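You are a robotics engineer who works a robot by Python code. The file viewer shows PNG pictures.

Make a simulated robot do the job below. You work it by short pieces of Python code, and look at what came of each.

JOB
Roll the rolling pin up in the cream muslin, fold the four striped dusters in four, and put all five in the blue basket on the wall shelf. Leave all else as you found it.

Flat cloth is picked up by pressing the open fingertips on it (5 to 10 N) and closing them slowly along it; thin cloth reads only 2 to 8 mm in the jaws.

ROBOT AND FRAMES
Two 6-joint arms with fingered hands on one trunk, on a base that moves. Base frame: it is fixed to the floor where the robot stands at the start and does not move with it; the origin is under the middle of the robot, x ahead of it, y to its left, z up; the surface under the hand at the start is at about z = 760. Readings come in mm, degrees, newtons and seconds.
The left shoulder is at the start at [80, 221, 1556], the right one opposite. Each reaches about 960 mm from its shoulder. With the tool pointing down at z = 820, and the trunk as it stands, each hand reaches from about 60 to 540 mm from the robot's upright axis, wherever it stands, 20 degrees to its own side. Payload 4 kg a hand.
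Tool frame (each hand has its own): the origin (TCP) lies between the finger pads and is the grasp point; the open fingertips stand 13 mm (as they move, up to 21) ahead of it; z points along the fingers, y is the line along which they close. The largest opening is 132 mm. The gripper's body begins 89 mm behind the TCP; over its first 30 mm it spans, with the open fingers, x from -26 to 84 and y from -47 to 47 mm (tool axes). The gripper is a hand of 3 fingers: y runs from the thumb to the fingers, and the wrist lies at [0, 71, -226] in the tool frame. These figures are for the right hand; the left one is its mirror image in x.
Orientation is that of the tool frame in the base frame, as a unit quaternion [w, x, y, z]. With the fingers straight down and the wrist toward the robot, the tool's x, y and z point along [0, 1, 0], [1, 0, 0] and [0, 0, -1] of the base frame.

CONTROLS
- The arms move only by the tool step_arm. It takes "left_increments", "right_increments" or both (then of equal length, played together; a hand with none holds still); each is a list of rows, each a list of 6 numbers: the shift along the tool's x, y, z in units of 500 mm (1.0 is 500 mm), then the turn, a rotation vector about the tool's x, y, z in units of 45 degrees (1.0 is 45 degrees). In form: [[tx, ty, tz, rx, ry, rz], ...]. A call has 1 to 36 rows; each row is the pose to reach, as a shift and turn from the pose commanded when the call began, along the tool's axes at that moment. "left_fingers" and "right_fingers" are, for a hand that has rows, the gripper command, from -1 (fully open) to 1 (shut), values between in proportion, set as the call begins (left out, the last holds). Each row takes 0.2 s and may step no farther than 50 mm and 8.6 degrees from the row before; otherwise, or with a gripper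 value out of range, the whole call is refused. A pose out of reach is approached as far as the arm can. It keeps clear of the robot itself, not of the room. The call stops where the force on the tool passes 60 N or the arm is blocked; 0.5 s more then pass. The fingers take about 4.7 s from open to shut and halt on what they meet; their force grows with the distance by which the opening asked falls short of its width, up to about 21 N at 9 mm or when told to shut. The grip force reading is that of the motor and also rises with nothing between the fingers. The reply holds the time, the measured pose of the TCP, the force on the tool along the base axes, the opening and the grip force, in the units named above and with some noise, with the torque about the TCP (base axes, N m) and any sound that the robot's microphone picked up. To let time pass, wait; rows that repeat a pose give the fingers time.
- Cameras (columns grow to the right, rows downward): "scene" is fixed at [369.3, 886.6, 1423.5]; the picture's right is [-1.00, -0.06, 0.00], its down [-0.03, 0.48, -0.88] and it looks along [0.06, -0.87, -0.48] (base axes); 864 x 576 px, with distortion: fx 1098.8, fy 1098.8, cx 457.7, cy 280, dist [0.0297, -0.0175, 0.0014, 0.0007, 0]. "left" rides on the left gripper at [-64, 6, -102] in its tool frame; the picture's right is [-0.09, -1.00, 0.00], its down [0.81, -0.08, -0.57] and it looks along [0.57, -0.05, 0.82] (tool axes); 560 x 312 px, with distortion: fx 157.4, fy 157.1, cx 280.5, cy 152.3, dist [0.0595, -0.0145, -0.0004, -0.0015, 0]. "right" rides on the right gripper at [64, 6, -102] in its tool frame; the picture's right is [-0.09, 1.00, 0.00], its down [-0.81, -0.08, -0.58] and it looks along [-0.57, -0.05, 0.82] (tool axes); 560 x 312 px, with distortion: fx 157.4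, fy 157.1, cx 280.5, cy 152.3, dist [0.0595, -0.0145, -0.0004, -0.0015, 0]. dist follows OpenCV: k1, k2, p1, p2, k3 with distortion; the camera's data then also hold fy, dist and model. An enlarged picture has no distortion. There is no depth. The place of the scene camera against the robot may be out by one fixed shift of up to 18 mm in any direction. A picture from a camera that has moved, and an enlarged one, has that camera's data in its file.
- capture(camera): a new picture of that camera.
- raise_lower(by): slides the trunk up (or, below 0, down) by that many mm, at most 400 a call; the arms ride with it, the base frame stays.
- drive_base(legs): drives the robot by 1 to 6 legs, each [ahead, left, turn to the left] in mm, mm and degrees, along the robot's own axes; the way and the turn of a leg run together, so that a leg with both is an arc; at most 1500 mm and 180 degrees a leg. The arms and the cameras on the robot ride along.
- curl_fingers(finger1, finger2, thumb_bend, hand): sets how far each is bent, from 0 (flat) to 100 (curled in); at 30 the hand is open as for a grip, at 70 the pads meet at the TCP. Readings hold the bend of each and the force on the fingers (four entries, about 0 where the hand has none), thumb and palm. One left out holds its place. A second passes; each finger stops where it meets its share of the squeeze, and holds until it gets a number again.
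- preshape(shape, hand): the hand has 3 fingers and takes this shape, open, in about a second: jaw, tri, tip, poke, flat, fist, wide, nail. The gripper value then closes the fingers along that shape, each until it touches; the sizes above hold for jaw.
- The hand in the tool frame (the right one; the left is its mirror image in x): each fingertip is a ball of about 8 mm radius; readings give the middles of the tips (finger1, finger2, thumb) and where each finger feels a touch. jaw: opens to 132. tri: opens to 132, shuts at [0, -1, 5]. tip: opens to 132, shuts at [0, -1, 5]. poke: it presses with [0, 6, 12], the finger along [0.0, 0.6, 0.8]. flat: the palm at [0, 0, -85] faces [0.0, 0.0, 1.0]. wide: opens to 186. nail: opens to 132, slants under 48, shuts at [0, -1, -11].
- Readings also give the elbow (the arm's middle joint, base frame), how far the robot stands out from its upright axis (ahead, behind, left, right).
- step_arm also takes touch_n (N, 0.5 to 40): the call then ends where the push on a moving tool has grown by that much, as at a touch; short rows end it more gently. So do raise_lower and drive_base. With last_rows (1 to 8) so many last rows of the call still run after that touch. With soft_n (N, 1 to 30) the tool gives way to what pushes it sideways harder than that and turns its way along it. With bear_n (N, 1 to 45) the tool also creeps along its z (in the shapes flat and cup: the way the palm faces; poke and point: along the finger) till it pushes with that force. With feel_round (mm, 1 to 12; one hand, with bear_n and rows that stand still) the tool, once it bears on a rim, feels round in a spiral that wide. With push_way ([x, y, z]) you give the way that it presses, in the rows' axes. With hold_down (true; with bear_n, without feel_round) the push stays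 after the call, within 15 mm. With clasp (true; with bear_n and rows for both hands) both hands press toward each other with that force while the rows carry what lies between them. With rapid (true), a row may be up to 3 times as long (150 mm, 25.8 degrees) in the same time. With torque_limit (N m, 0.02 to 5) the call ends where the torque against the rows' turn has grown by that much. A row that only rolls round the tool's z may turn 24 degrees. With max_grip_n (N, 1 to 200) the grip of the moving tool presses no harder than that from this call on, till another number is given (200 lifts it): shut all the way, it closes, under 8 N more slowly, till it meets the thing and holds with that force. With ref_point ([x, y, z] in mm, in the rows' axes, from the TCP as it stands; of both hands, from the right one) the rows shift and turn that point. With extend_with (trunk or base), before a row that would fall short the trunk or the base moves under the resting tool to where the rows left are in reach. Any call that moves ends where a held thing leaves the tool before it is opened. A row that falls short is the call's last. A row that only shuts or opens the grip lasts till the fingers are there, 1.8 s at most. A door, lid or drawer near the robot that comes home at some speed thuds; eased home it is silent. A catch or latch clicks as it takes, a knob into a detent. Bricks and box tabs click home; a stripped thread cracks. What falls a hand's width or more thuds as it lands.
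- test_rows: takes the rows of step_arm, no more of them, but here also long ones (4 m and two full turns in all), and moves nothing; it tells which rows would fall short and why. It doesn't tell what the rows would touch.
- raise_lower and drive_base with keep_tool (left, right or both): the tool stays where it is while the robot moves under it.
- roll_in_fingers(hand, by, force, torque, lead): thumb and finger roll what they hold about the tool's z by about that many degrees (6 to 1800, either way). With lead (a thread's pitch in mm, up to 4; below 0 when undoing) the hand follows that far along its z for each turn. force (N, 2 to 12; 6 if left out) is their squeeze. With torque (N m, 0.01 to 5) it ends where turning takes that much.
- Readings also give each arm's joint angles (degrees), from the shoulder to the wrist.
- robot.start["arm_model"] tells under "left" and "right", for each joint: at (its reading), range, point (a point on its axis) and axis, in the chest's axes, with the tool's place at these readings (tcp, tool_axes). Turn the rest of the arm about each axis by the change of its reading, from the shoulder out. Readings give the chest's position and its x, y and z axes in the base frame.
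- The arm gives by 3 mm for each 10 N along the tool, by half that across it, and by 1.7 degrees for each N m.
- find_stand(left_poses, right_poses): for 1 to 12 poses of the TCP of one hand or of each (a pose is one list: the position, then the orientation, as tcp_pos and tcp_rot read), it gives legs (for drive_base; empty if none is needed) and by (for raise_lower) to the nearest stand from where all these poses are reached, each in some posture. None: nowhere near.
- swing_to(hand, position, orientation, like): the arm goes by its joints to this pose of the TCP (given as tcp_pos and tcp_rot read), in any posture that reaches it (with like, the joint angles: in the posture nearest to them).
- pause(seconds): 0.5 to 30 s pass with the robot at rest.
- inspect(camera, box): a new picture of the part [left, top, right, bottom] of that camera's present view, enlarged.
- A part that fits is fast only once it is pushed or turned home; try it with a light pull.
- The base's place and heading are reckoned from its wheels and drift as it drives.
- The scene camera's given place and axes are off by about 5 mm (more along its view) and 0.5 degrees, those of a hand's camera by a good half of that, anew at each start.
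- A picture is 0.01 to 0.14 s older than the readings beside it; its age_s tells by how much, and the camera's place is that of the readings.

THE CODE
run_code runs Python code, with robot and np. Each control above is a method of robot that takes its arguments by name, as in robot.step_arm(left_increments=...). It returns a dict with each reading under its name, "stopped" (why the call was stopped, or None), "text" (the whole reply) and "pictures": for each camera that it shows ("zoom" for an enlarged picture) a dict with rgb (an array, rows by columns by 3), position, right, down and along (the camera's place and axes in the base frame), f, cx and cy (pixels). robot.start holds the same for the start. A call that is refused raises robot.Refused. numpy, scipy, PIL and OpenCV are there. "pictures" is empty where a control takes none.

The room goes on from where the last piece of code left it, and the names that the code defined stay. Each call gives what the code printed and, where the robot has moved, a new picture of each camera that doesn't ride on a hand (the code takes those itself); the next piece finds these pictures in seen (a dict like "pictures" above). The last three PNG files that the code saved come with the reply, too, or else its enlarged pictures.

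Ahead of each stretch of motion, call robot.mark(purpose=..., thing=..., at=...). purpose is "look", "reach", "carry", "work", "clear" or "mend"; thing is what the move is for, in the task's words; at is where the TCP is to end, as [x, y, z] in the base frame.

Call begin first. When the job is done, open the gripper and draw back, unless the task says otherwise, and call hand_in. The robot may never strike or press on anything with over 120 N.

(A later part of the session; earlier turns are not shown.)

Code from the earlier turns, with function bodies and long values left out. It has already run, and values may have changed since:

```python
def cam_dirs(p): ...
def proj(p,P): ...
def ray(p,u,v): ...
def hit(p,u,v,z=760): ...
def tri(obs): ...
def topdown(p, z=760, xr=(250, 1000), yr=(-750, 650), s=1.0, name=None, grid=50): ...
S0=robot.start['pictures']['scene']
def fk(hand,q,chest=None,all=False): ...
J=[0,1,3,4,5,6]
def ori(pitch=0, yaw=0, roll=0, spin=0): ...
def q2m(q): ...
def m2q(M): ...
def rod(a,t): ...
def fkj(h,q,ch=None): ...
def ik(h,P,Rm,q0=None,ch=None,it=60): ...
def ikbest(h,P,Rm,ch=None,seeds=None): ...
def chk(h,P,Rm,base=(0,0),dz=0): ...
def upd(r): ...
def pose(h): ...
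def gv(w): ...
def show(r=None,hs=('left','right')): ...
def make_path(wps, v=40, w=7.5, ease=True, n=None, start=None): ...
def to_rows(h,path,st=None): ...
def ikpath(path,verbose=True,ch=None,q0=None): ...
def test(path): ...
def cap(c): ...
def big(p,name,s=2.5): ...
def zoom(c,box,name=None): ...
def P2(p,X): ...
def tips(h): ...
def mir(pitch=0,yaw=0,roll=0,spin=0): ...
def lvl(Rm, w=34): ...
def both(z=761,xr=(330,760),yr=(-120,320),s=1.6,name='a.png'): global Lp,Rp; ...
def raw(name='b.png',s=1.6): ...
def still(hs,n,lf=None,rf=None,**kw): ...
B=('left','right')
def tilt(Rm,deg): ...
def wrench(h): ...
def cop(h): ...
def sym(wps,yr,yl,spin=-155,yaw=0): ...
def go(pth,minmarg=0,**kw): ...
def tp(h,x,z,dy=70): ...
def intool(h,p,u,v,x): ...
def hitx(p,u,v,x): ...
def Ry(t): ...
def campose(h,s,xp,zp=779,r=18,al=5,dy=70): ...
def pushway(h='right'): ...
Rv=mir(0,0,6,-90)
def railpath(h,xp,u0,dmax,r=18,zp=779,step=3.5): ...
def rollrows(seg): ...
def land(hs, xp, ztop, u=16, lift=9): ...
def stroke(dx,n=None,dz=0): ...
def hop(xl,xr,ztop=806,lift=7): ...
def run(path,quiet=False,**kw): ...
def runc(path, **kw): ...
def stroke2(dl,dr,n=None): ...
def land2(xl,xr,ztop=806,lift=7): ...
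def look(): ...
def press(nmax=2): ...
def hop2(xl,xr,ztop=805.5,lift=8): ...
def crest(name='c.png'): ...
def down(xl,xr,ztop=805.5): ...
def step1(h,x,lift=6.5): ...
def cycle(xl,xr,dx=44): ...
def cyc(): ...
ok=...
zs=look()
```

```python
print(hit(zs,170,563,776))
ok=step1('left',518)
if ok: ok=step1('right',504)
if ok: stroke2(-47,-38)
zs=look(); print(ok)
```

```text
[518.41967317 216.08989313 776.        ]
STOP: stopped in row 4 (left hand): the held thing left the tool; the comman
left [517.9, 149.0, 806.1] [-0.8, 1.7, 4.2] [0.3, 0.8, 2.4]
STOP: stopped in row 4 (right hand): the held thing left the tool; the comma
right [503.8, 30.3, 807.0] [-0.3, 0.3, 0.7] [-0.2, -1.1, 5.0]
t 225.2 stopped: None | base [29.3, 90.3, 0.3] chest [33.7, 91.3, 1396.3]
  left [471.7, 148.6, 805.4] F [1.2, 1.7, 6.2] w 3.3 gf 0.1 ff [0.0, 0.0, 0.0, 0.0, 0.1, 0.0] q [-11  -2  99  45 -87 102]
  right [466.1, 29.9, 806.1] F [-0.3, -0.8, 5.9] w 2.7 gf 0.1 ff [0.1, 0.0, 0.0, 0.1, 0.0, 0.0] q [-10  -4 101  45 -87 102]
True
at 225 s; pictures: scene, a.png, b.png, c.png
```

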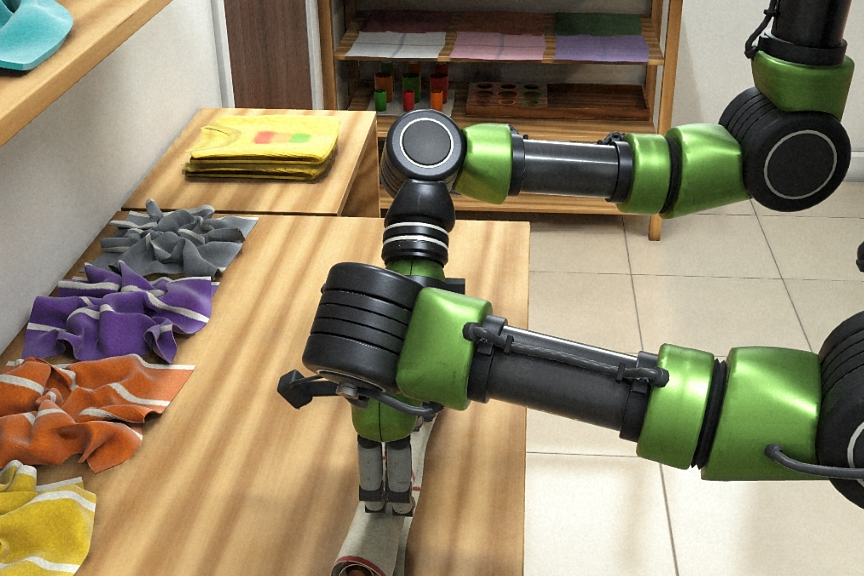

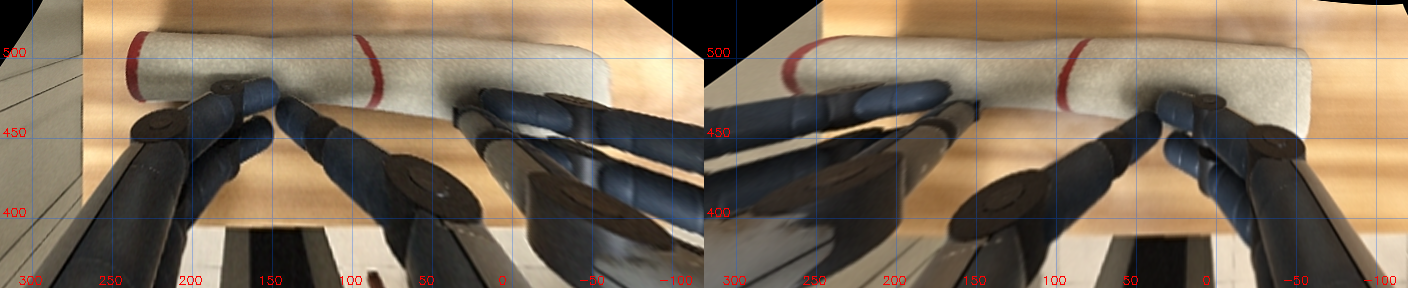

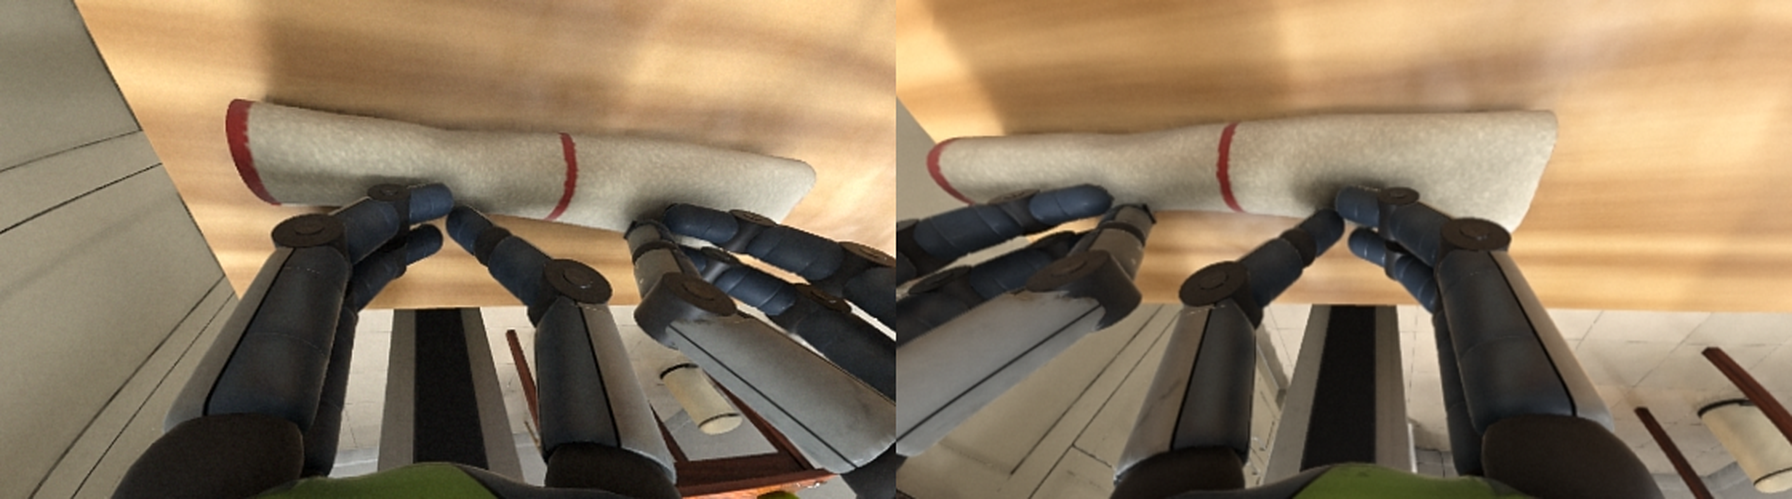

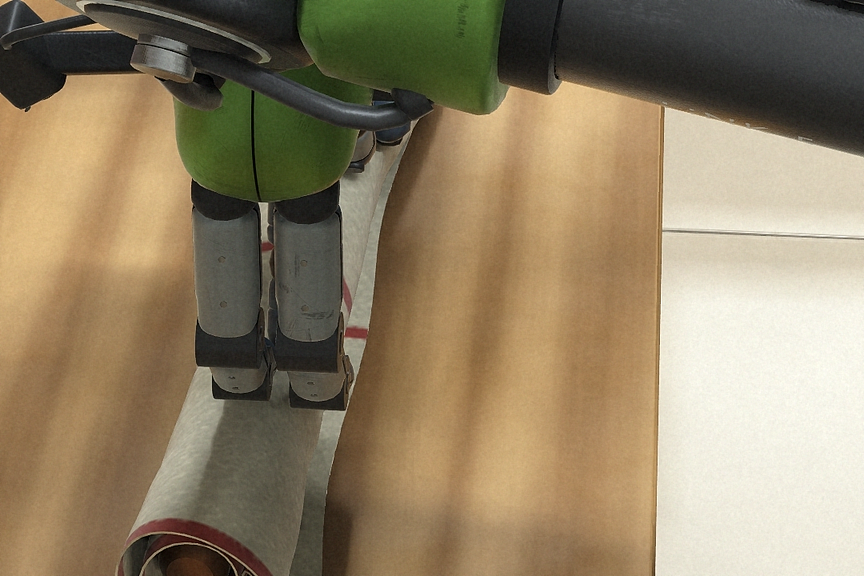

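```python
robot.mark(purpose='clear',thing='rolling pin in the muslin',at=[480,20,860])
r=runc({h:[(pose(h)[0]+np.array([0.15*d,0,d]),Rv[h]) for d in (2,6,14,26,40,52)] for h in B}); show(r)
both(785,(380,620),(-120,320)); zs=zoom('scene',[260,370,569,576],'c.png'); raw()
```

```text
STOP: stopped in row 5 (left hand): the held thing left the tool; the comman
t 227.9 stopped: None | base [29.3, 90.3, 0.3] chest [35.4, 91.2, 1396.2]
  left [479.2, 148.6, 857.2] F [0.3, 0.7, -0.6] w 5.5 gf 0.1 ff [0.0, 0.0, 0.0, 0.1, 0.0, 0.0] q [-11  -1 106  45 -93 108]
  right [473.7, 30.1, 858.2] F [0.4, 0.2, -0.2] w 5.5 gf 0.0 ff [0.0, 0.1, 0.1, 0.0, 0.0, 0.0] q [-10  -2 108  45 -94 108]
at 228 s; pictures: scene, a.png, c.png, b.png
```

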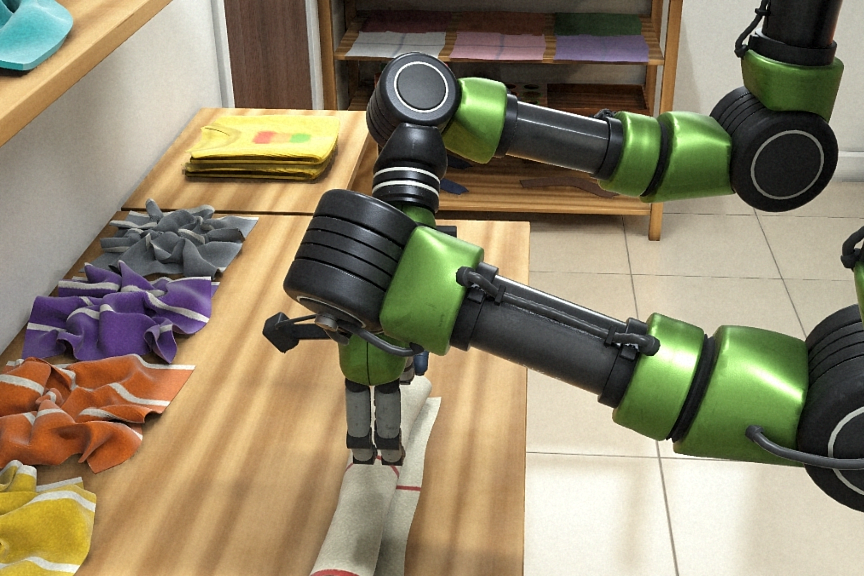

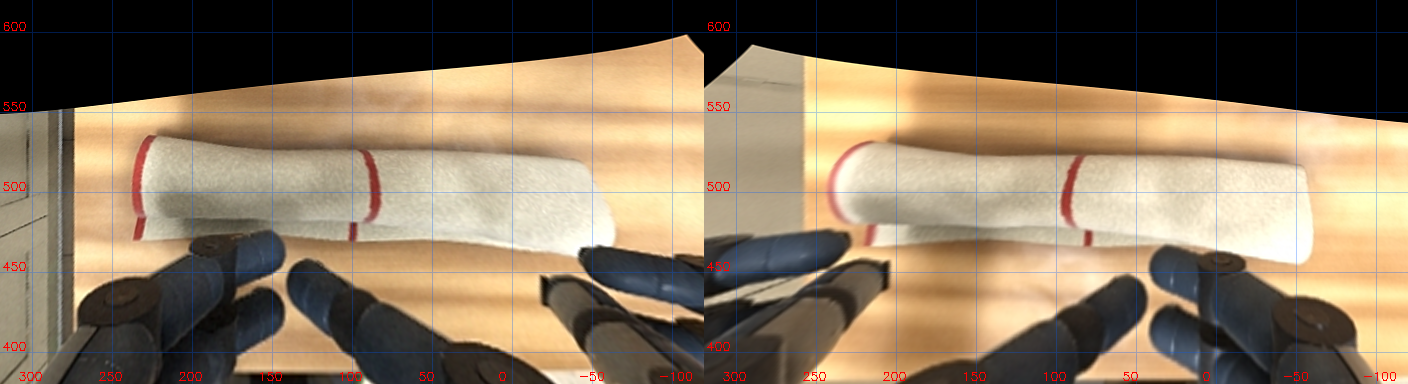

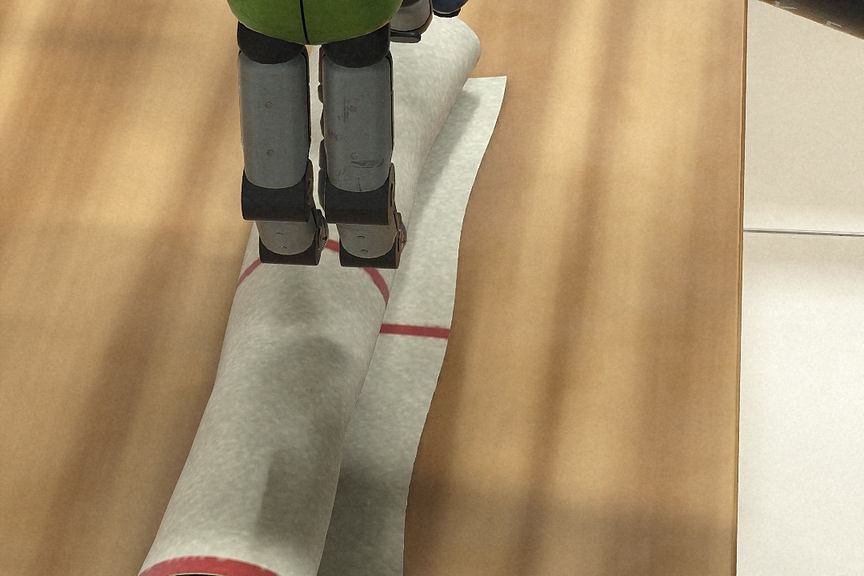

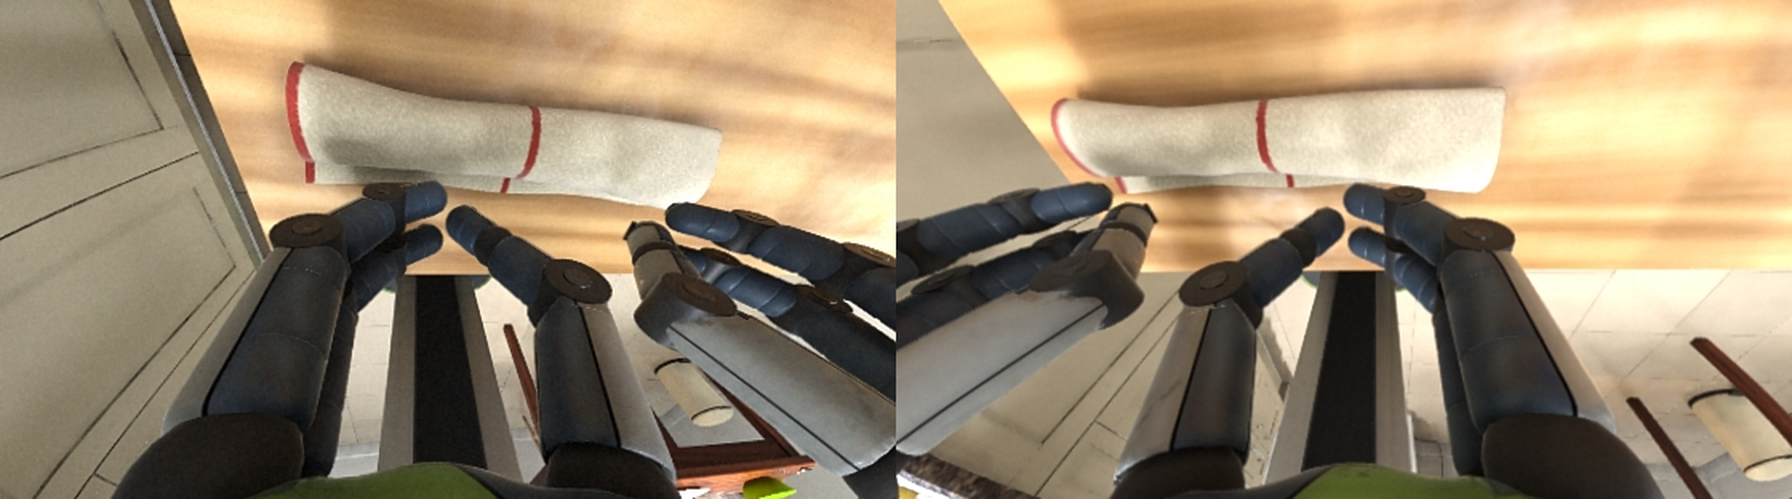

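```python
both(785,(380,620),(-120,320)); 
zg=zoom('scene',[80,180,280,313],'b.png'); zp=zoom('scene',[10,240,230,387],'c.png')
print(robot.capture(camera='scene')['text'])
```

```text
taken
at 228 s; pictures: a.png, b.png, c.png
```

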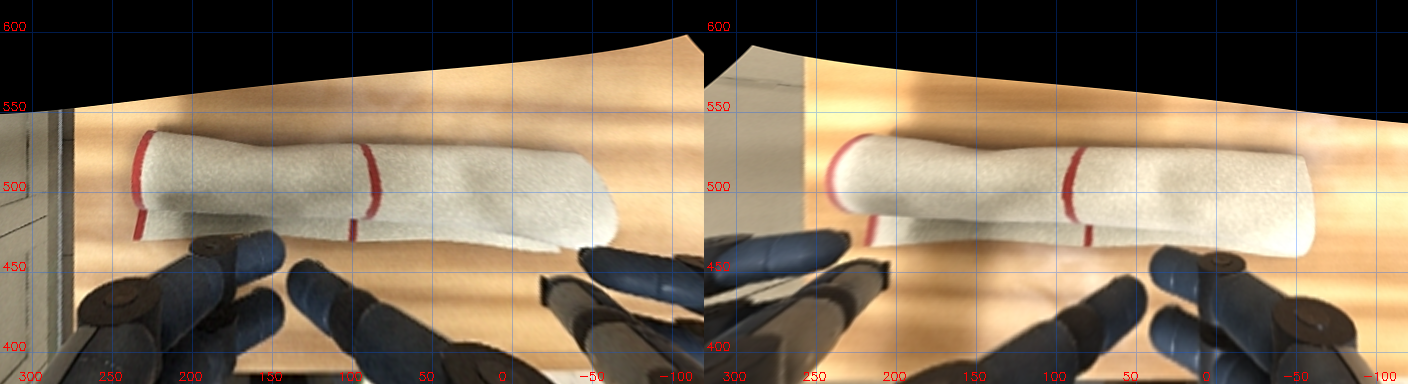

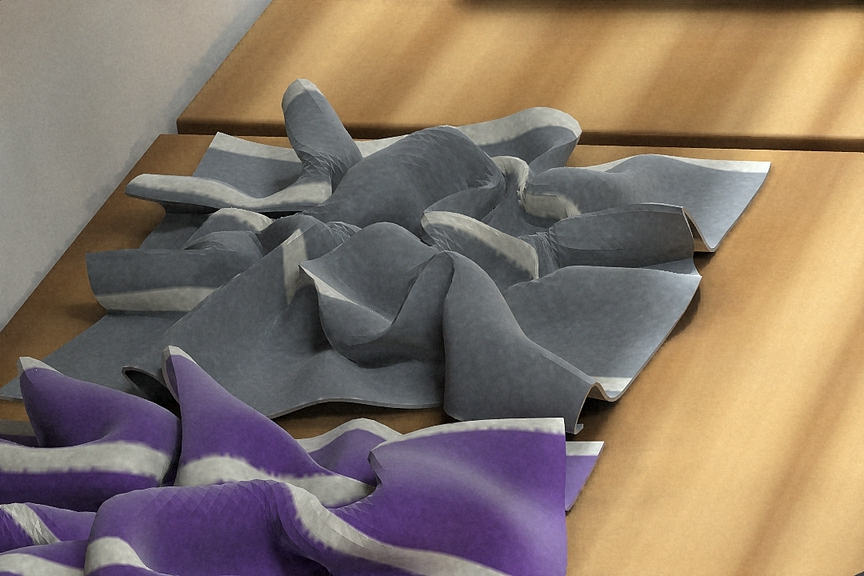

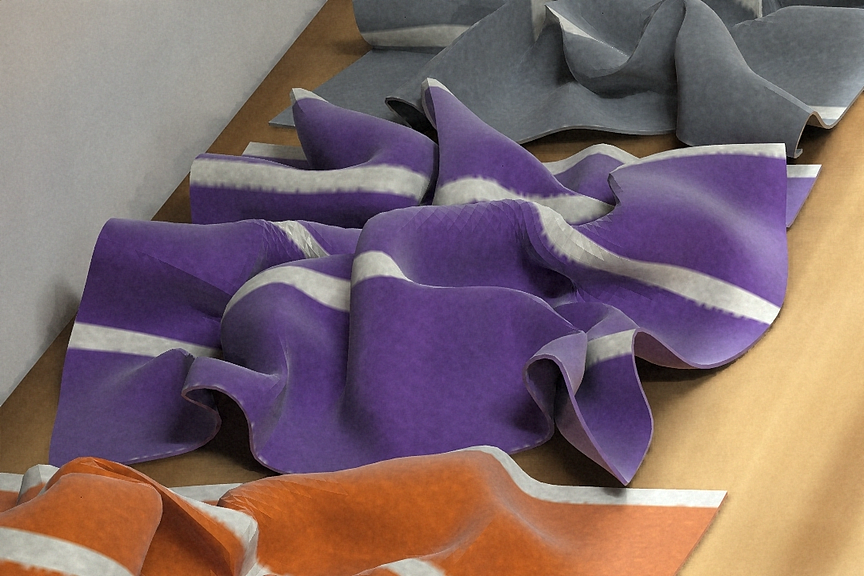

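```python
print('grey corners',hit(zg,770,162,762),hit(zg,578,432,762),hit(zg,595,385,775),hit(zg,712,250,762),hit(zg,612,400,762),hit(zg,218,132,762),hit(zg,2,395,762))
print('purple corners',hit(zp,820,165,762),hit(zp,627,485,762),hit(zp,727,491,762))
def chk(h,P,Rm,base=(35,0),z=1396):
    ch={'p':np.array([5+base[0],base[1],z]),'R':np.eye(3)}
    b=ikbest(h,P,Rm,ch=ch,seeds=[(30,-60,130),(40,-90,90),(0,-80,0),(30,-20,130)] if h=='right' else None)
    return '--' if b is None else f'{int(b[2])} {np.round(b[0][J]).astype(int)}'
for z in (1396,1346,1306,1266):
    print(z,'pinch',chk('right',[750,-145,773],ori(0,0,0,-135),z=z),'| near',chk('right',[410,-145,773],ori(0,0,0,-135),z=z))
    for p in (20,40,60):
        print('    hang',p,chk('right',[430,-145,1085],ori(p,0,0,-135),z=z),'|',chk('right',[600,-145,1085],ori(p,0,0,-135),z=z))
```

```text
grey corners [ 733.77258952 -475.19513007  762.        ] [ 749.05960039 -293.8791048   762.        ] [ 743.9295561  -298.64018095  775.        ] [ 737.7118391  -411.77775463  762.        ] [ 744.13986598 -313.60043523  762.        ] [ 918.10691436 -486.09589308  762.        ] [ 922.89616838 -305.30265145  762.        ]
purple corners [ 740.51978362 -288.56843652  762.        ] [ 747.65523575 -102.78250811  762.        ] [ 718.9142725  -101.55489239  762.        ]
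1396 pinch 32 [ -3  39  34  36 -48 119] | near 35 [ -6 -21 111  28 -61 134]
    hang 20 -9 [ -8 -11 156  21 -92 149] | 18 [ -4  12 129  24 -89 145]
    hang 40 -10 [-11 -32 157  20 -55 134] | 12 [ -5  -2 135  25 -64 133]
    hang 60 -2 [-15 -46 150  42 -18 102] | 14 [ -6 -14 133  40 -35 108]
1346 pinch 44 [ -3  35  50  31 -58 127] | near 27 [ -6 -21 120  26 -68 138]
    hang 20 -12 [  -8    0  160   22 -106  154] | 16 [ -4  19 131  24 -97 149]
    hang 40 -16 [-11 -24 164  18 -69 140] | 8 [ -5   4 139  24 -73 137]
    hang 60 -10 [-15 -43 158  27 -27 117] | 8 [ -6 -10 138  33 -43 117]
1306 pinch 40 [ -3  34  59  29 -64 132] | near 20 [ -6 -20 126  25 -74 141]
    hang 20 -14 [  -8   11  161   24 -117  159] | 11 [  -4   24  132   25 -103  151]
    hang 40 -20 [-11 -13 168  17 -83 144] | 6 [ -5  10 141  23 -81 140]
    hang 60 -16 [-15 -39 164  20 -36 126] | 4 [ -6  -5 142  29 -50 123]
1266 pinch 36 [ -3  34  66  27 -70 135] | near 15 [ -6 -19 132  24 -81 144]
    hang 20 -14 [  -8   23  161   27 -128  165] | 5 [  -4   31  132   25 -109  154]
    hang 40 -23 [-11   1 170  17 -99 149] | 4 [ -5  17 142  22 -88 143]
    hang 60 -21 [-15 -31 169  16 -49 132] | 1 [ -6   1 145  26 -58 128]
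at 228 s; pictures: none, as the robot has not moved
```

```python
Rc=mir(0,0,0,-135)
robot.mark(purpose='reach',thing='grey duster',at=[745,-465,850])
pth=make_path({'right':[([640,-45,875],Rc['right'])],'left':[([640,160,875],Rc['left'])]},v=35)
r=go(pth)
r=upd(robot.drive_base(legs=[[0,-430,0]])); show(r)
for h in B: r=upd(robot.preshape(shape='jaw',hand=h))
show(r)
Lp=cap('left');Rp=cap('right'); raw()
```

```text
t 230.6 stopped: None | base [29.3, 90.3, 0.3] chest [36.5, 91.0, 1396.2]
  right [640.2, -44.6, 875.4] F [0.1, 0.6, 0.1] w 5.5 gf 0.1 ff [0.0, 0.0, 0.1, 0.0, 0.0, 0.0] q [ -4  15  91  26 -75 139]
  left [640.0, 160.1, 875.5] F [0.3, 0.5, -1.3] w 5.5 gf 0.1 ff [0.0, 0.0, 0.0, 0.0, 0.0, 0.0] q [-12  17  88  22 -72 147]
t 233.4 stopped: None | base [31.1, -329.3, -0.2] chest [38.0, -323.9, 1396.2]
  left [641.9, -260.1, 875.2] F [0.4, 0.2, -0.8] w 5.5 gf 0.1 ff [0.0, 0.0, 0.1, 0.1, 0.1, 0.0] q [-12  17  88  22 -71 147]
  right [640.6, -465.1, 875.9] F [-0.1, 0.2, 0.1] w 5.5 gf 0.0 ff [0.0, 0.1, 0.0, 0.1, 0.0, 0.0] q [ -4  15  91  26 -75 139]
t 235.2 stopped: None | base [31.0, -329.5, -0.2] chest [37.9, -326.9, 1396.2]
  left [641.9, -262.3, 875.4] F [0.3, 0.1, -0.8] w 131.5 gf 0.1 ff [0.1, 0.1, 0.0, 0.1, 0.0, 0.0] q [-12  17  88  22 -71 147]
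  right [640.5, -467.2, 875.5] F [-0.2, 0.2, -0.2] w 130.7 gf 0.0 ff [0.0, 0.0, 0.1, 0.0, 0.0, 0.1] q [ -4  15  91  26 -75 139]
at 235 s; pictures: scene, b.png
```

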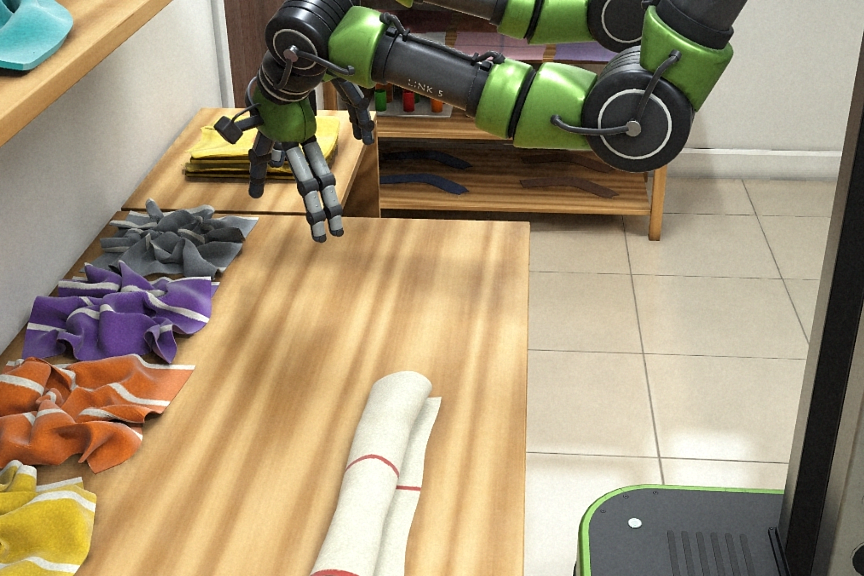

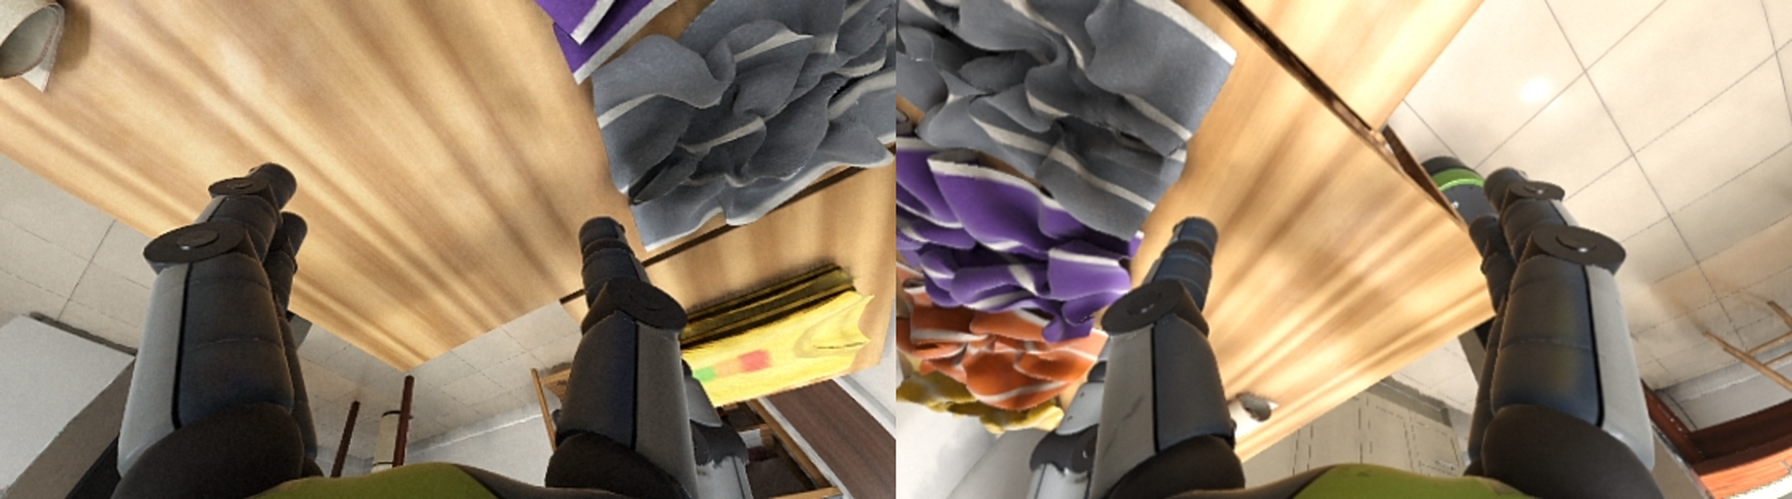

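```python
both(762,(660,900),(-520,-200),s=2.2)
za=zoom('left',[320,0,480,90],'b.png'); zb=zoom('right',[110,0,270,150],'c.png')
```

```text
at 235 s; pictures: a.png, b.png, c.png
```

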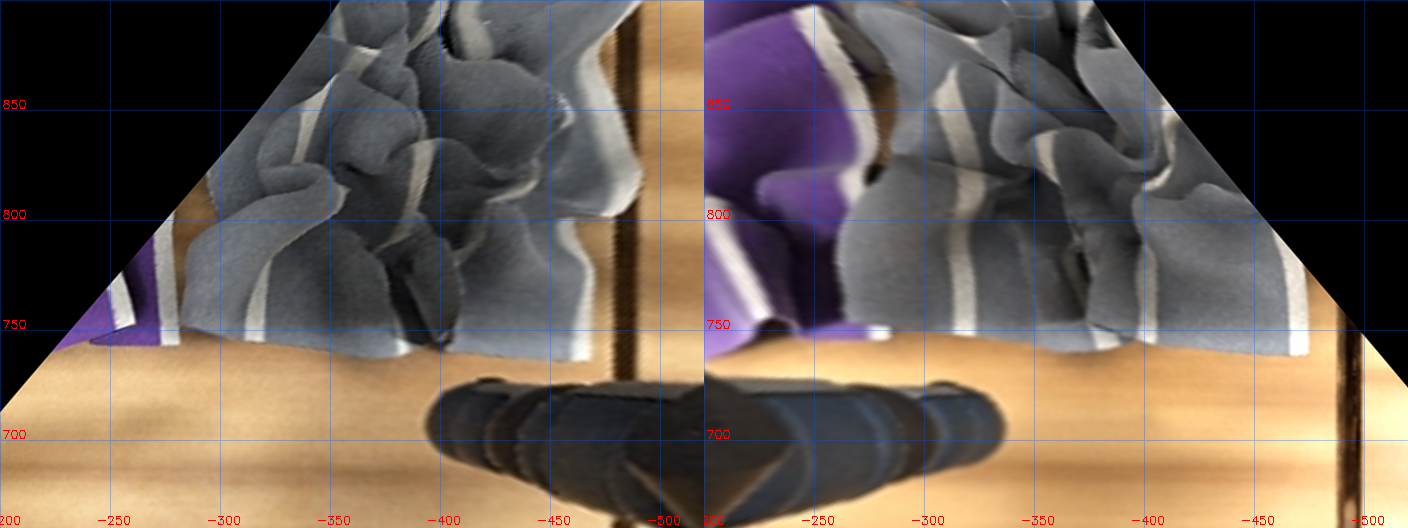

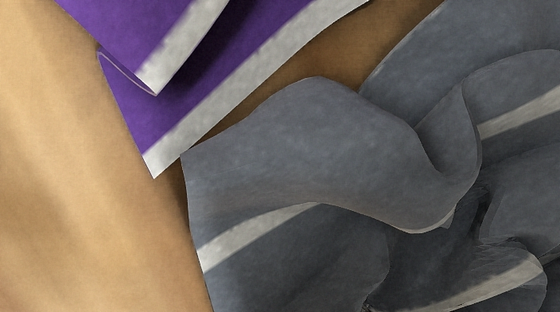

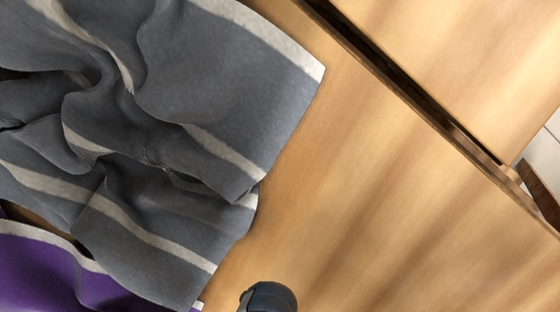

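```python
Lp_prev,Rp_prev=Lp,Rp
RgR=tilt(ori(0,0,0,-160),1.2); RgL=ori(8,0,0,100)
pth=make_path({'right':[([757,-459,822],RgR)],'left':[([752,-297,828],RgL)]},n=16)
ikpath(pth)
r=go(pth,lf=34,rf=40)
both(762,(680,860),(-520,-200),s=2.2); raw(); zg=zoom('scene',[130,180,310,300],'c.png')
```

```text
right rows 16 min margin 11 at 15 max err 0.1 max dq 3 q_end [ -6  33  53  12 -47 161] wrist end [ 686. -485. 1046.] wrist xmax [ 686. -485. 1046.]
left rows 16 min margin 27 at 0 max err 0.1 max dq 5 q_end [-11  41  41  40 -64  96] wrist end [ 709. -227. 1050.] wrist xmax [ 709. -227. 1050.]
t 239.1 stopped: None | base [31.0, -329.5, -0.2] chest [39.2, -326.9, 1396.2]
  right [757.8, -458.5, 822.0] F [-0.4, 0.2, 0.1] w 40.5 gf 0.0 ff [0.1, 0.1, 0.0, 0.0, 0.1, 0.0] q [ -7  33  55  12 -48 161]
  left [752.6, -297.0, 827.8] F [0.3, 0.1, 0.1] w 33.1 gf 0.1 ff [0.0, 0.0, 0.0, 0.0, 0.0, 0.1] q [-11  39  44  40 -65  97]
at 239 s; pictures: scene, a.png, b.png, c.png
```

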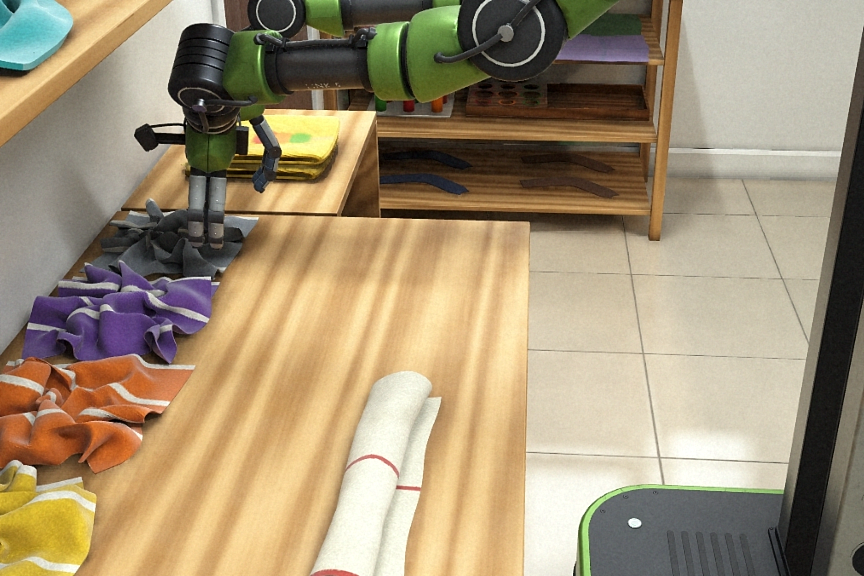

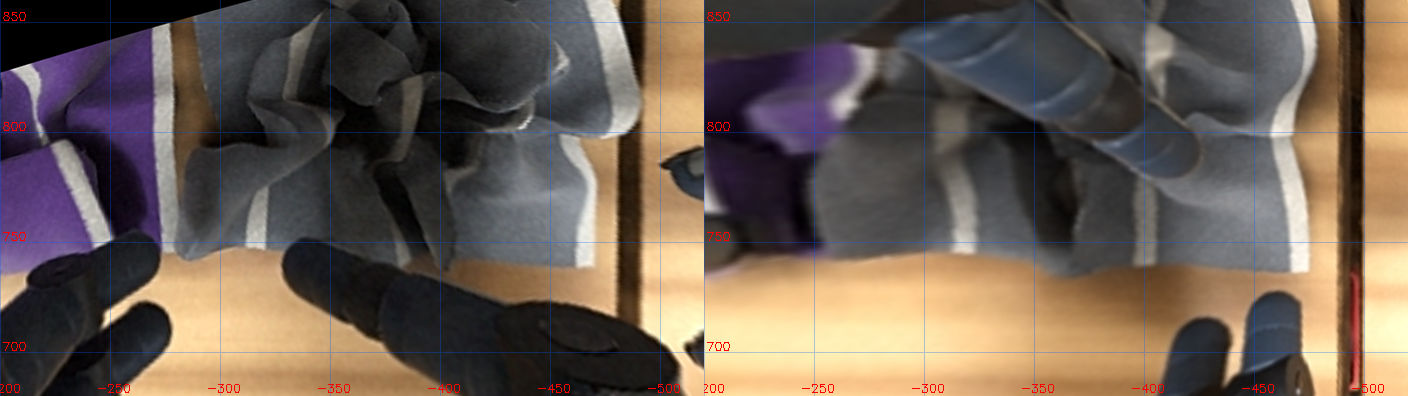

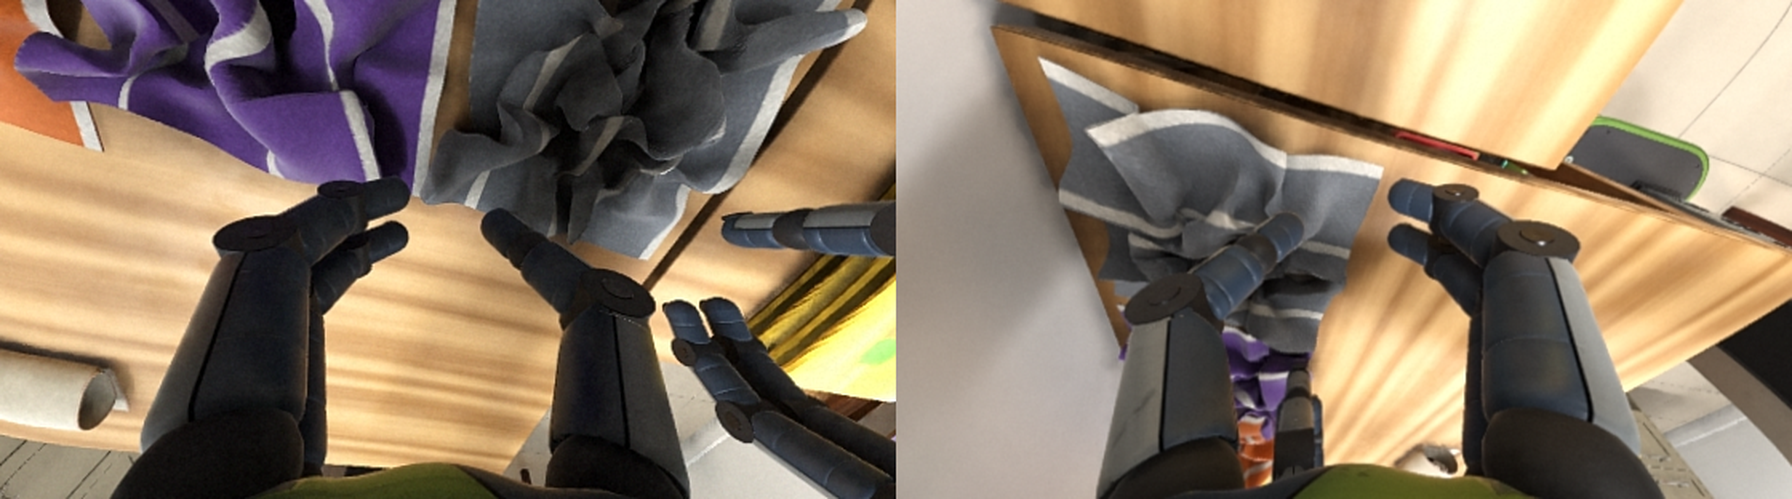

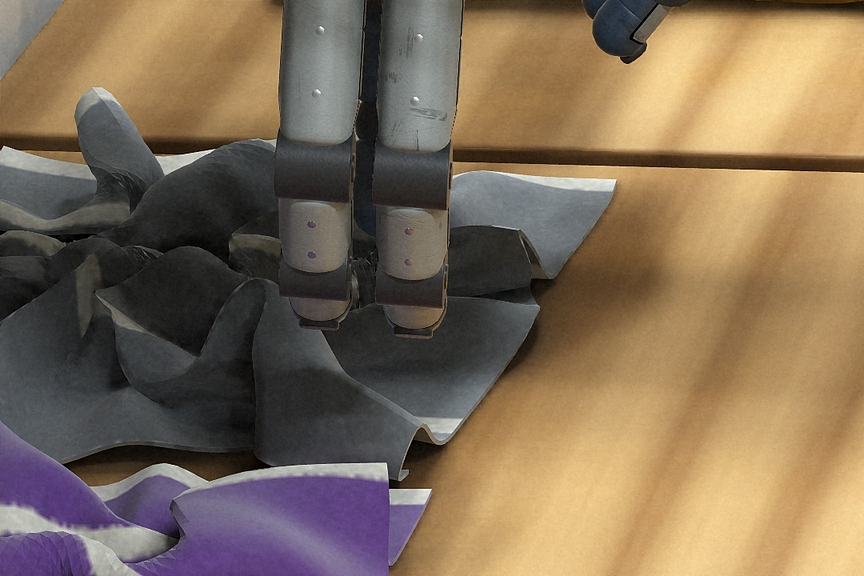

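```python
print(pose('left'),pose('right'))
print(tips('left'),tips('right'))
both(765,(660,940),(-560,-200),2.5)
raw()
S=cap('scene'); big(S,'c.png')
```

```text
(array([ 752.6, -297. ,  827.8]), array([[-9.75075484e-01, -1.72022936e-01,  1.40128191e-01],
       [-1.73702027e-01,  9.84798224e-01,  2.51863742e-04],
       [-1.38041320e-01, -2.40949646e-02, -9.90133338e-01]])) (array([ 757.8, -458.5,  822. ]), array([[ 3.43828748e-01, -9.38872003e-01,  1.73538046e-02],
       [-9.39031872e-01, -3.43750812e-01,  7.38395992e-03],
       [-9.67208823e-04, -1.88345933e-02, -9.99822145e-01]]))
[[ 761.18087725 -270.40454494  824.27433468]
 [ 737.56114202 -273.90140504  820.93067241]
 [ 757.35846147 -322.34309768  824.62912564]] [[ 735.62693996 -479.39233727  816.65999512]
 [ 726.90329411 -456.70840952  816.2760356 ]
 [ 784.72462526 -448.63771415  818.33941636]]
at 239 s; pictures: a.png, b.png
```

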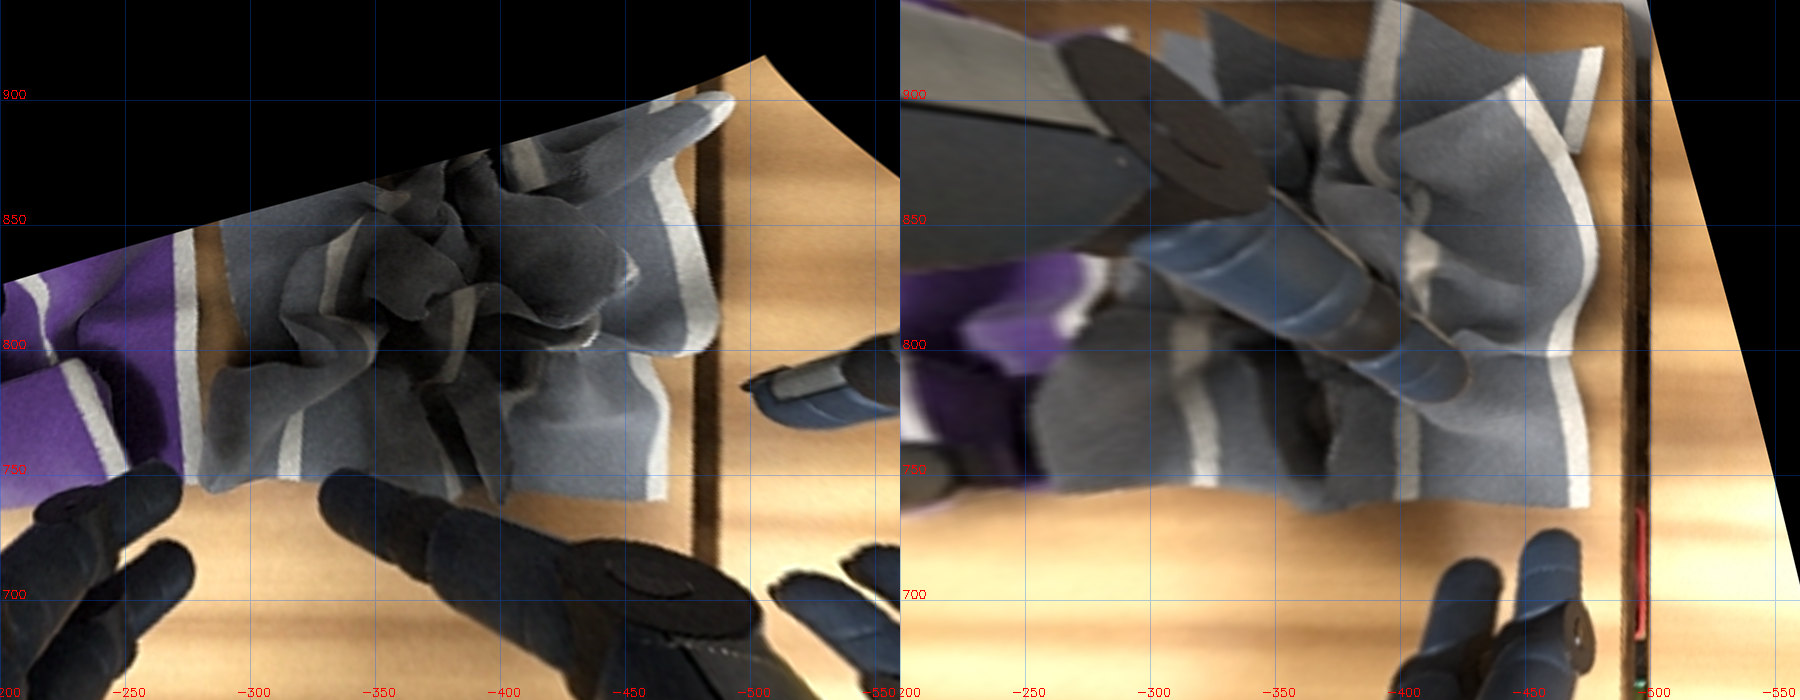

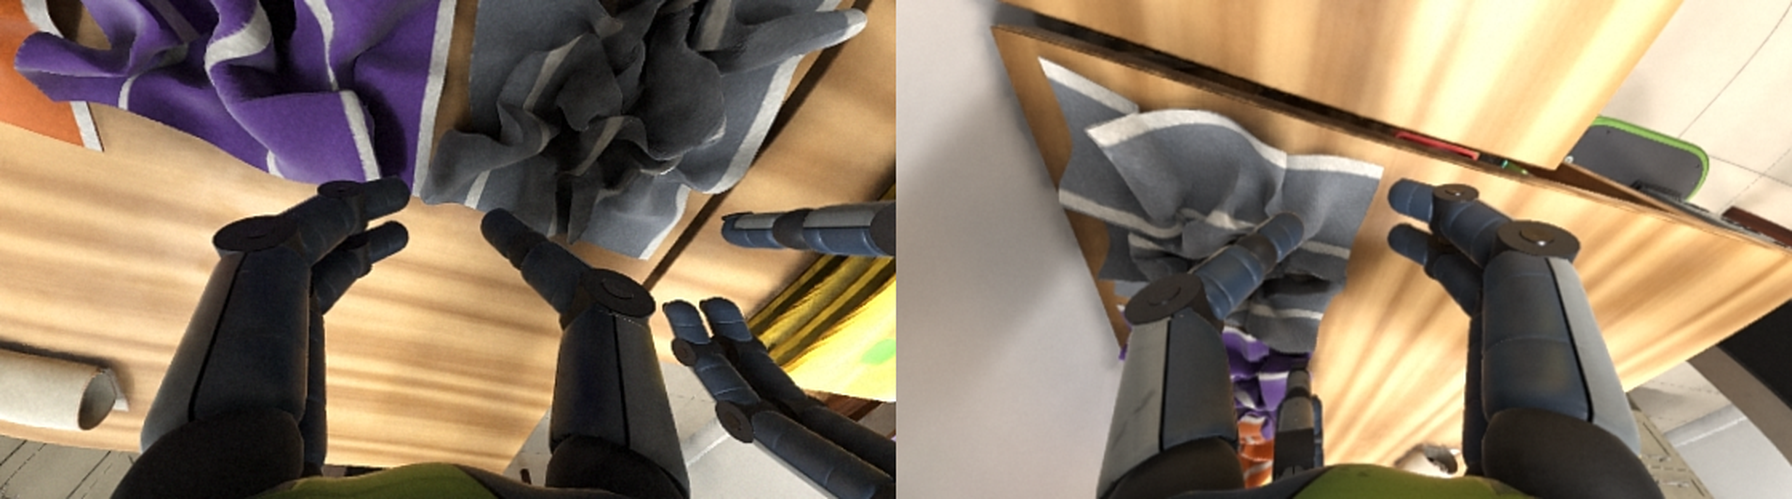

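```python
z1=zoom('left',[230,60,370,170],'a.png')
uv=proj(Rp,np.array([[750,-290,770.]])); print(uv)
z2=zoom('right',[int(uv[0,0])-50,int(uv[0,1])-45,int(uv[0,0])+50,int(uv[0,1])+25],'b.png')
uv=proj(S0,np.array([[760,-300,770.]])); print(uv)
z3=zoom('scene',[int(uv[0,0])-110,int(uv[0,1])-70,int(uv[0,0])+100,int(uv[0,1])+70],'c.png')
```

```text
[[259.08177277 212.00496702]]
[[205.92502135 271.59531387]]
at 239 s; pictures: a.png, b.png, c.png
```

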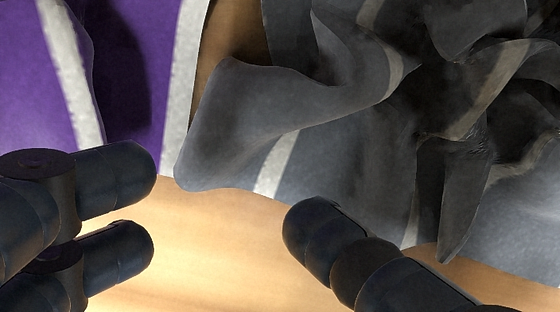

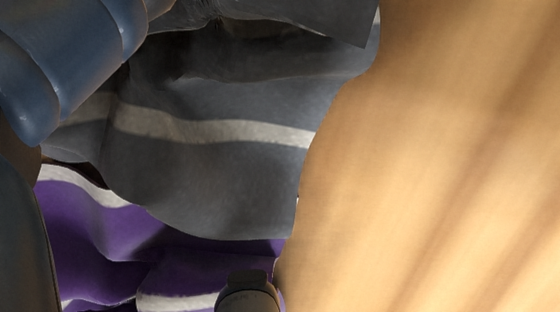

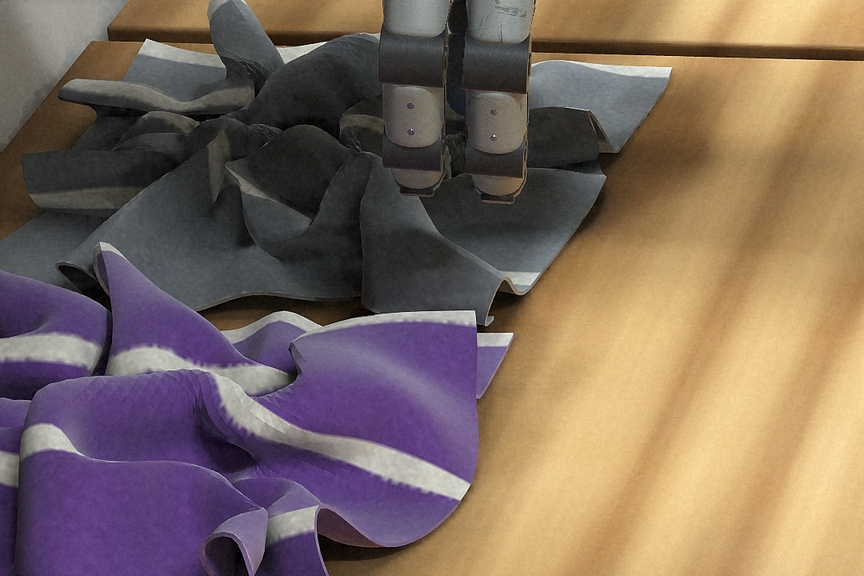

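```python
Z0={h:wrench(h) for h in B}
robot.mark(purpose='reach',thing='grey striped duster',at=[757,-457,775])
p=make_path({'right':[((757,-457,777.5),RgR)],'left':[((760,-299,778),RgL)]},v=18)
r=go(p)
print(cop('right'),cop('left'))
print(tips('left'),tips('right'))
both(765,(660,940),(-560,-200),2.5)
raw()
```

```text
right rows 5 min margin 11 at 0 max err 0.0 max dq 4 q_end [ -7  36  41  15 -37 158] wrist end [ 686. -483. 1002.] wrist xmax [ 687. -484. 1041.]
left rows 5 min margin 18 at 4 max err 11.8 max dq 14 q_end [-11  48  20  45 -53  85] wrist end [ 707. -228. 1005.] wrist xmax [ 714. -229. 1017.]
left hand would fall short: row 4, 5 (row 4: the arm is stretched; short by 5.0 mm and 0.0 degrees; the last pose is in reach with the trunk moved by -150.0 mm; with extend_with the robot looks for a place from which the rows are in reach)
left fingertips at the last pose, as now bent (base frame): [[768.0, -272.0, 775.0], [744.0, -276.0, 771.0], [765.0, -324.0, 775.0]]
right fingertips at the last pose, as now bent (base frame): [[734.0, -478.0, 773.0], [726.0, -455.0, 773.0], [784.0, -447.0, 775.0]]
Traceback (most recent call last):
  File "code78", line 4, in <module>
    r=go(p)
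  File "code30", line 6, in go
    ikpath(pth); print(t); raise RuntimeError('not in reach')
                           ^^^^^^^^^^^^^^^^^^^^^^^^^^^^^^^^^^
RuntimeError: not in reach
at 239 s; pictures: scene
```

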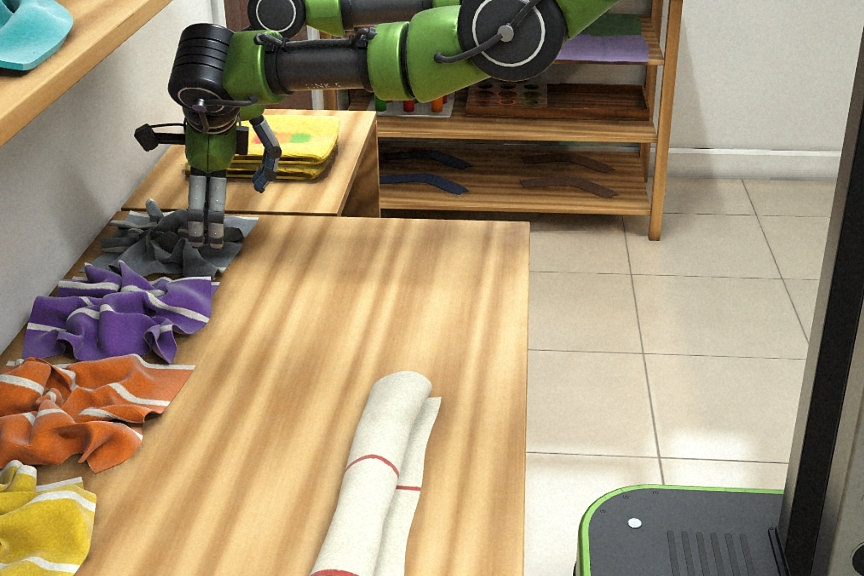

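```python
r=upd(robot.raise_lower(by=-36)); show(r)
p=make_path({'right':[((757,-457,777.5),RgR)],'left':[((760,-299,778),RgL)]},v=12,ease=False)
r=go(p)
print(cop('right'),cop('left'))
print(tips('left'),tips('right'))
both(765,(660,940),(-560,-200),2.5)
raw()
```

```text
t 240.3 stopped: None | base [31.0, -329.5, -0.2] chest [38.6, -326.9, 1359.8]
  left [752.1, -296.8, 792.1] F [-0.1, 0.0, -0.4] w 33.1 gf 0.1 ff [0.0, 0.1, 0.1, 0.1, 0.0, 0.0] q [-11  39  44  40 -65  97]
  right [756.7, -459.0, 786.5] F [-0.1, 0.6, 0.0] w 40.5 gf 0.0 ff [0.2, 0.0, 0.0, 0.1, 0.0, 0.1] q [ -7  32  56  12 -48 161]
t 242.0 stopped: None | base [31.0, -329.5, -0.2] chest [39.1, -326.9, 1359.8]
  right [757.5, -456.6, 777.5] F [-0.2, 0.1, 0.4] w 40.5 gf 0.1 ff [0.1, 0.0, 0.1, 0.0, 0.0, 0.0] q [ -7  33  53  12 -46 161]
  left [760.7, -298.9, 777.8] F [0.2, 0.2, 0.6] w 33.1 gf 0.1 ff [0.0, 0.0, 0.0, 0.1, 0.0, 0.0] q [-11  43  34  42 -60  93]
{'f': array([ 0.2, -0.2, -0.3]), 'm': array([-0.075, -0.028, -0.009]), 'y': np.float64(259.7), 'x': np.float64(-100.3)} {'f': array([ 0. ,  0.1, -0.5]), 'm': array([-0.001, -0.   , -0.01 ]), 'y': np.float64(0.1), 'x': np.float64(-0.8)}
[[ 769.28087725 -272.30454494  774.27433468]
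 [ 745.66114202 -275.80140504  770.93067241]
 [ 765.45846147 -324.24309768  774.62912564]] [[ 735.32693996 -477.49233727  772.15999512]
 [ 726.60329411 -454.80840952  771.7760356 ]
 [ 784.42462526 -446.73771415  773.83941636]]
at 242 s; pictures: scene, a.png, b.png
```

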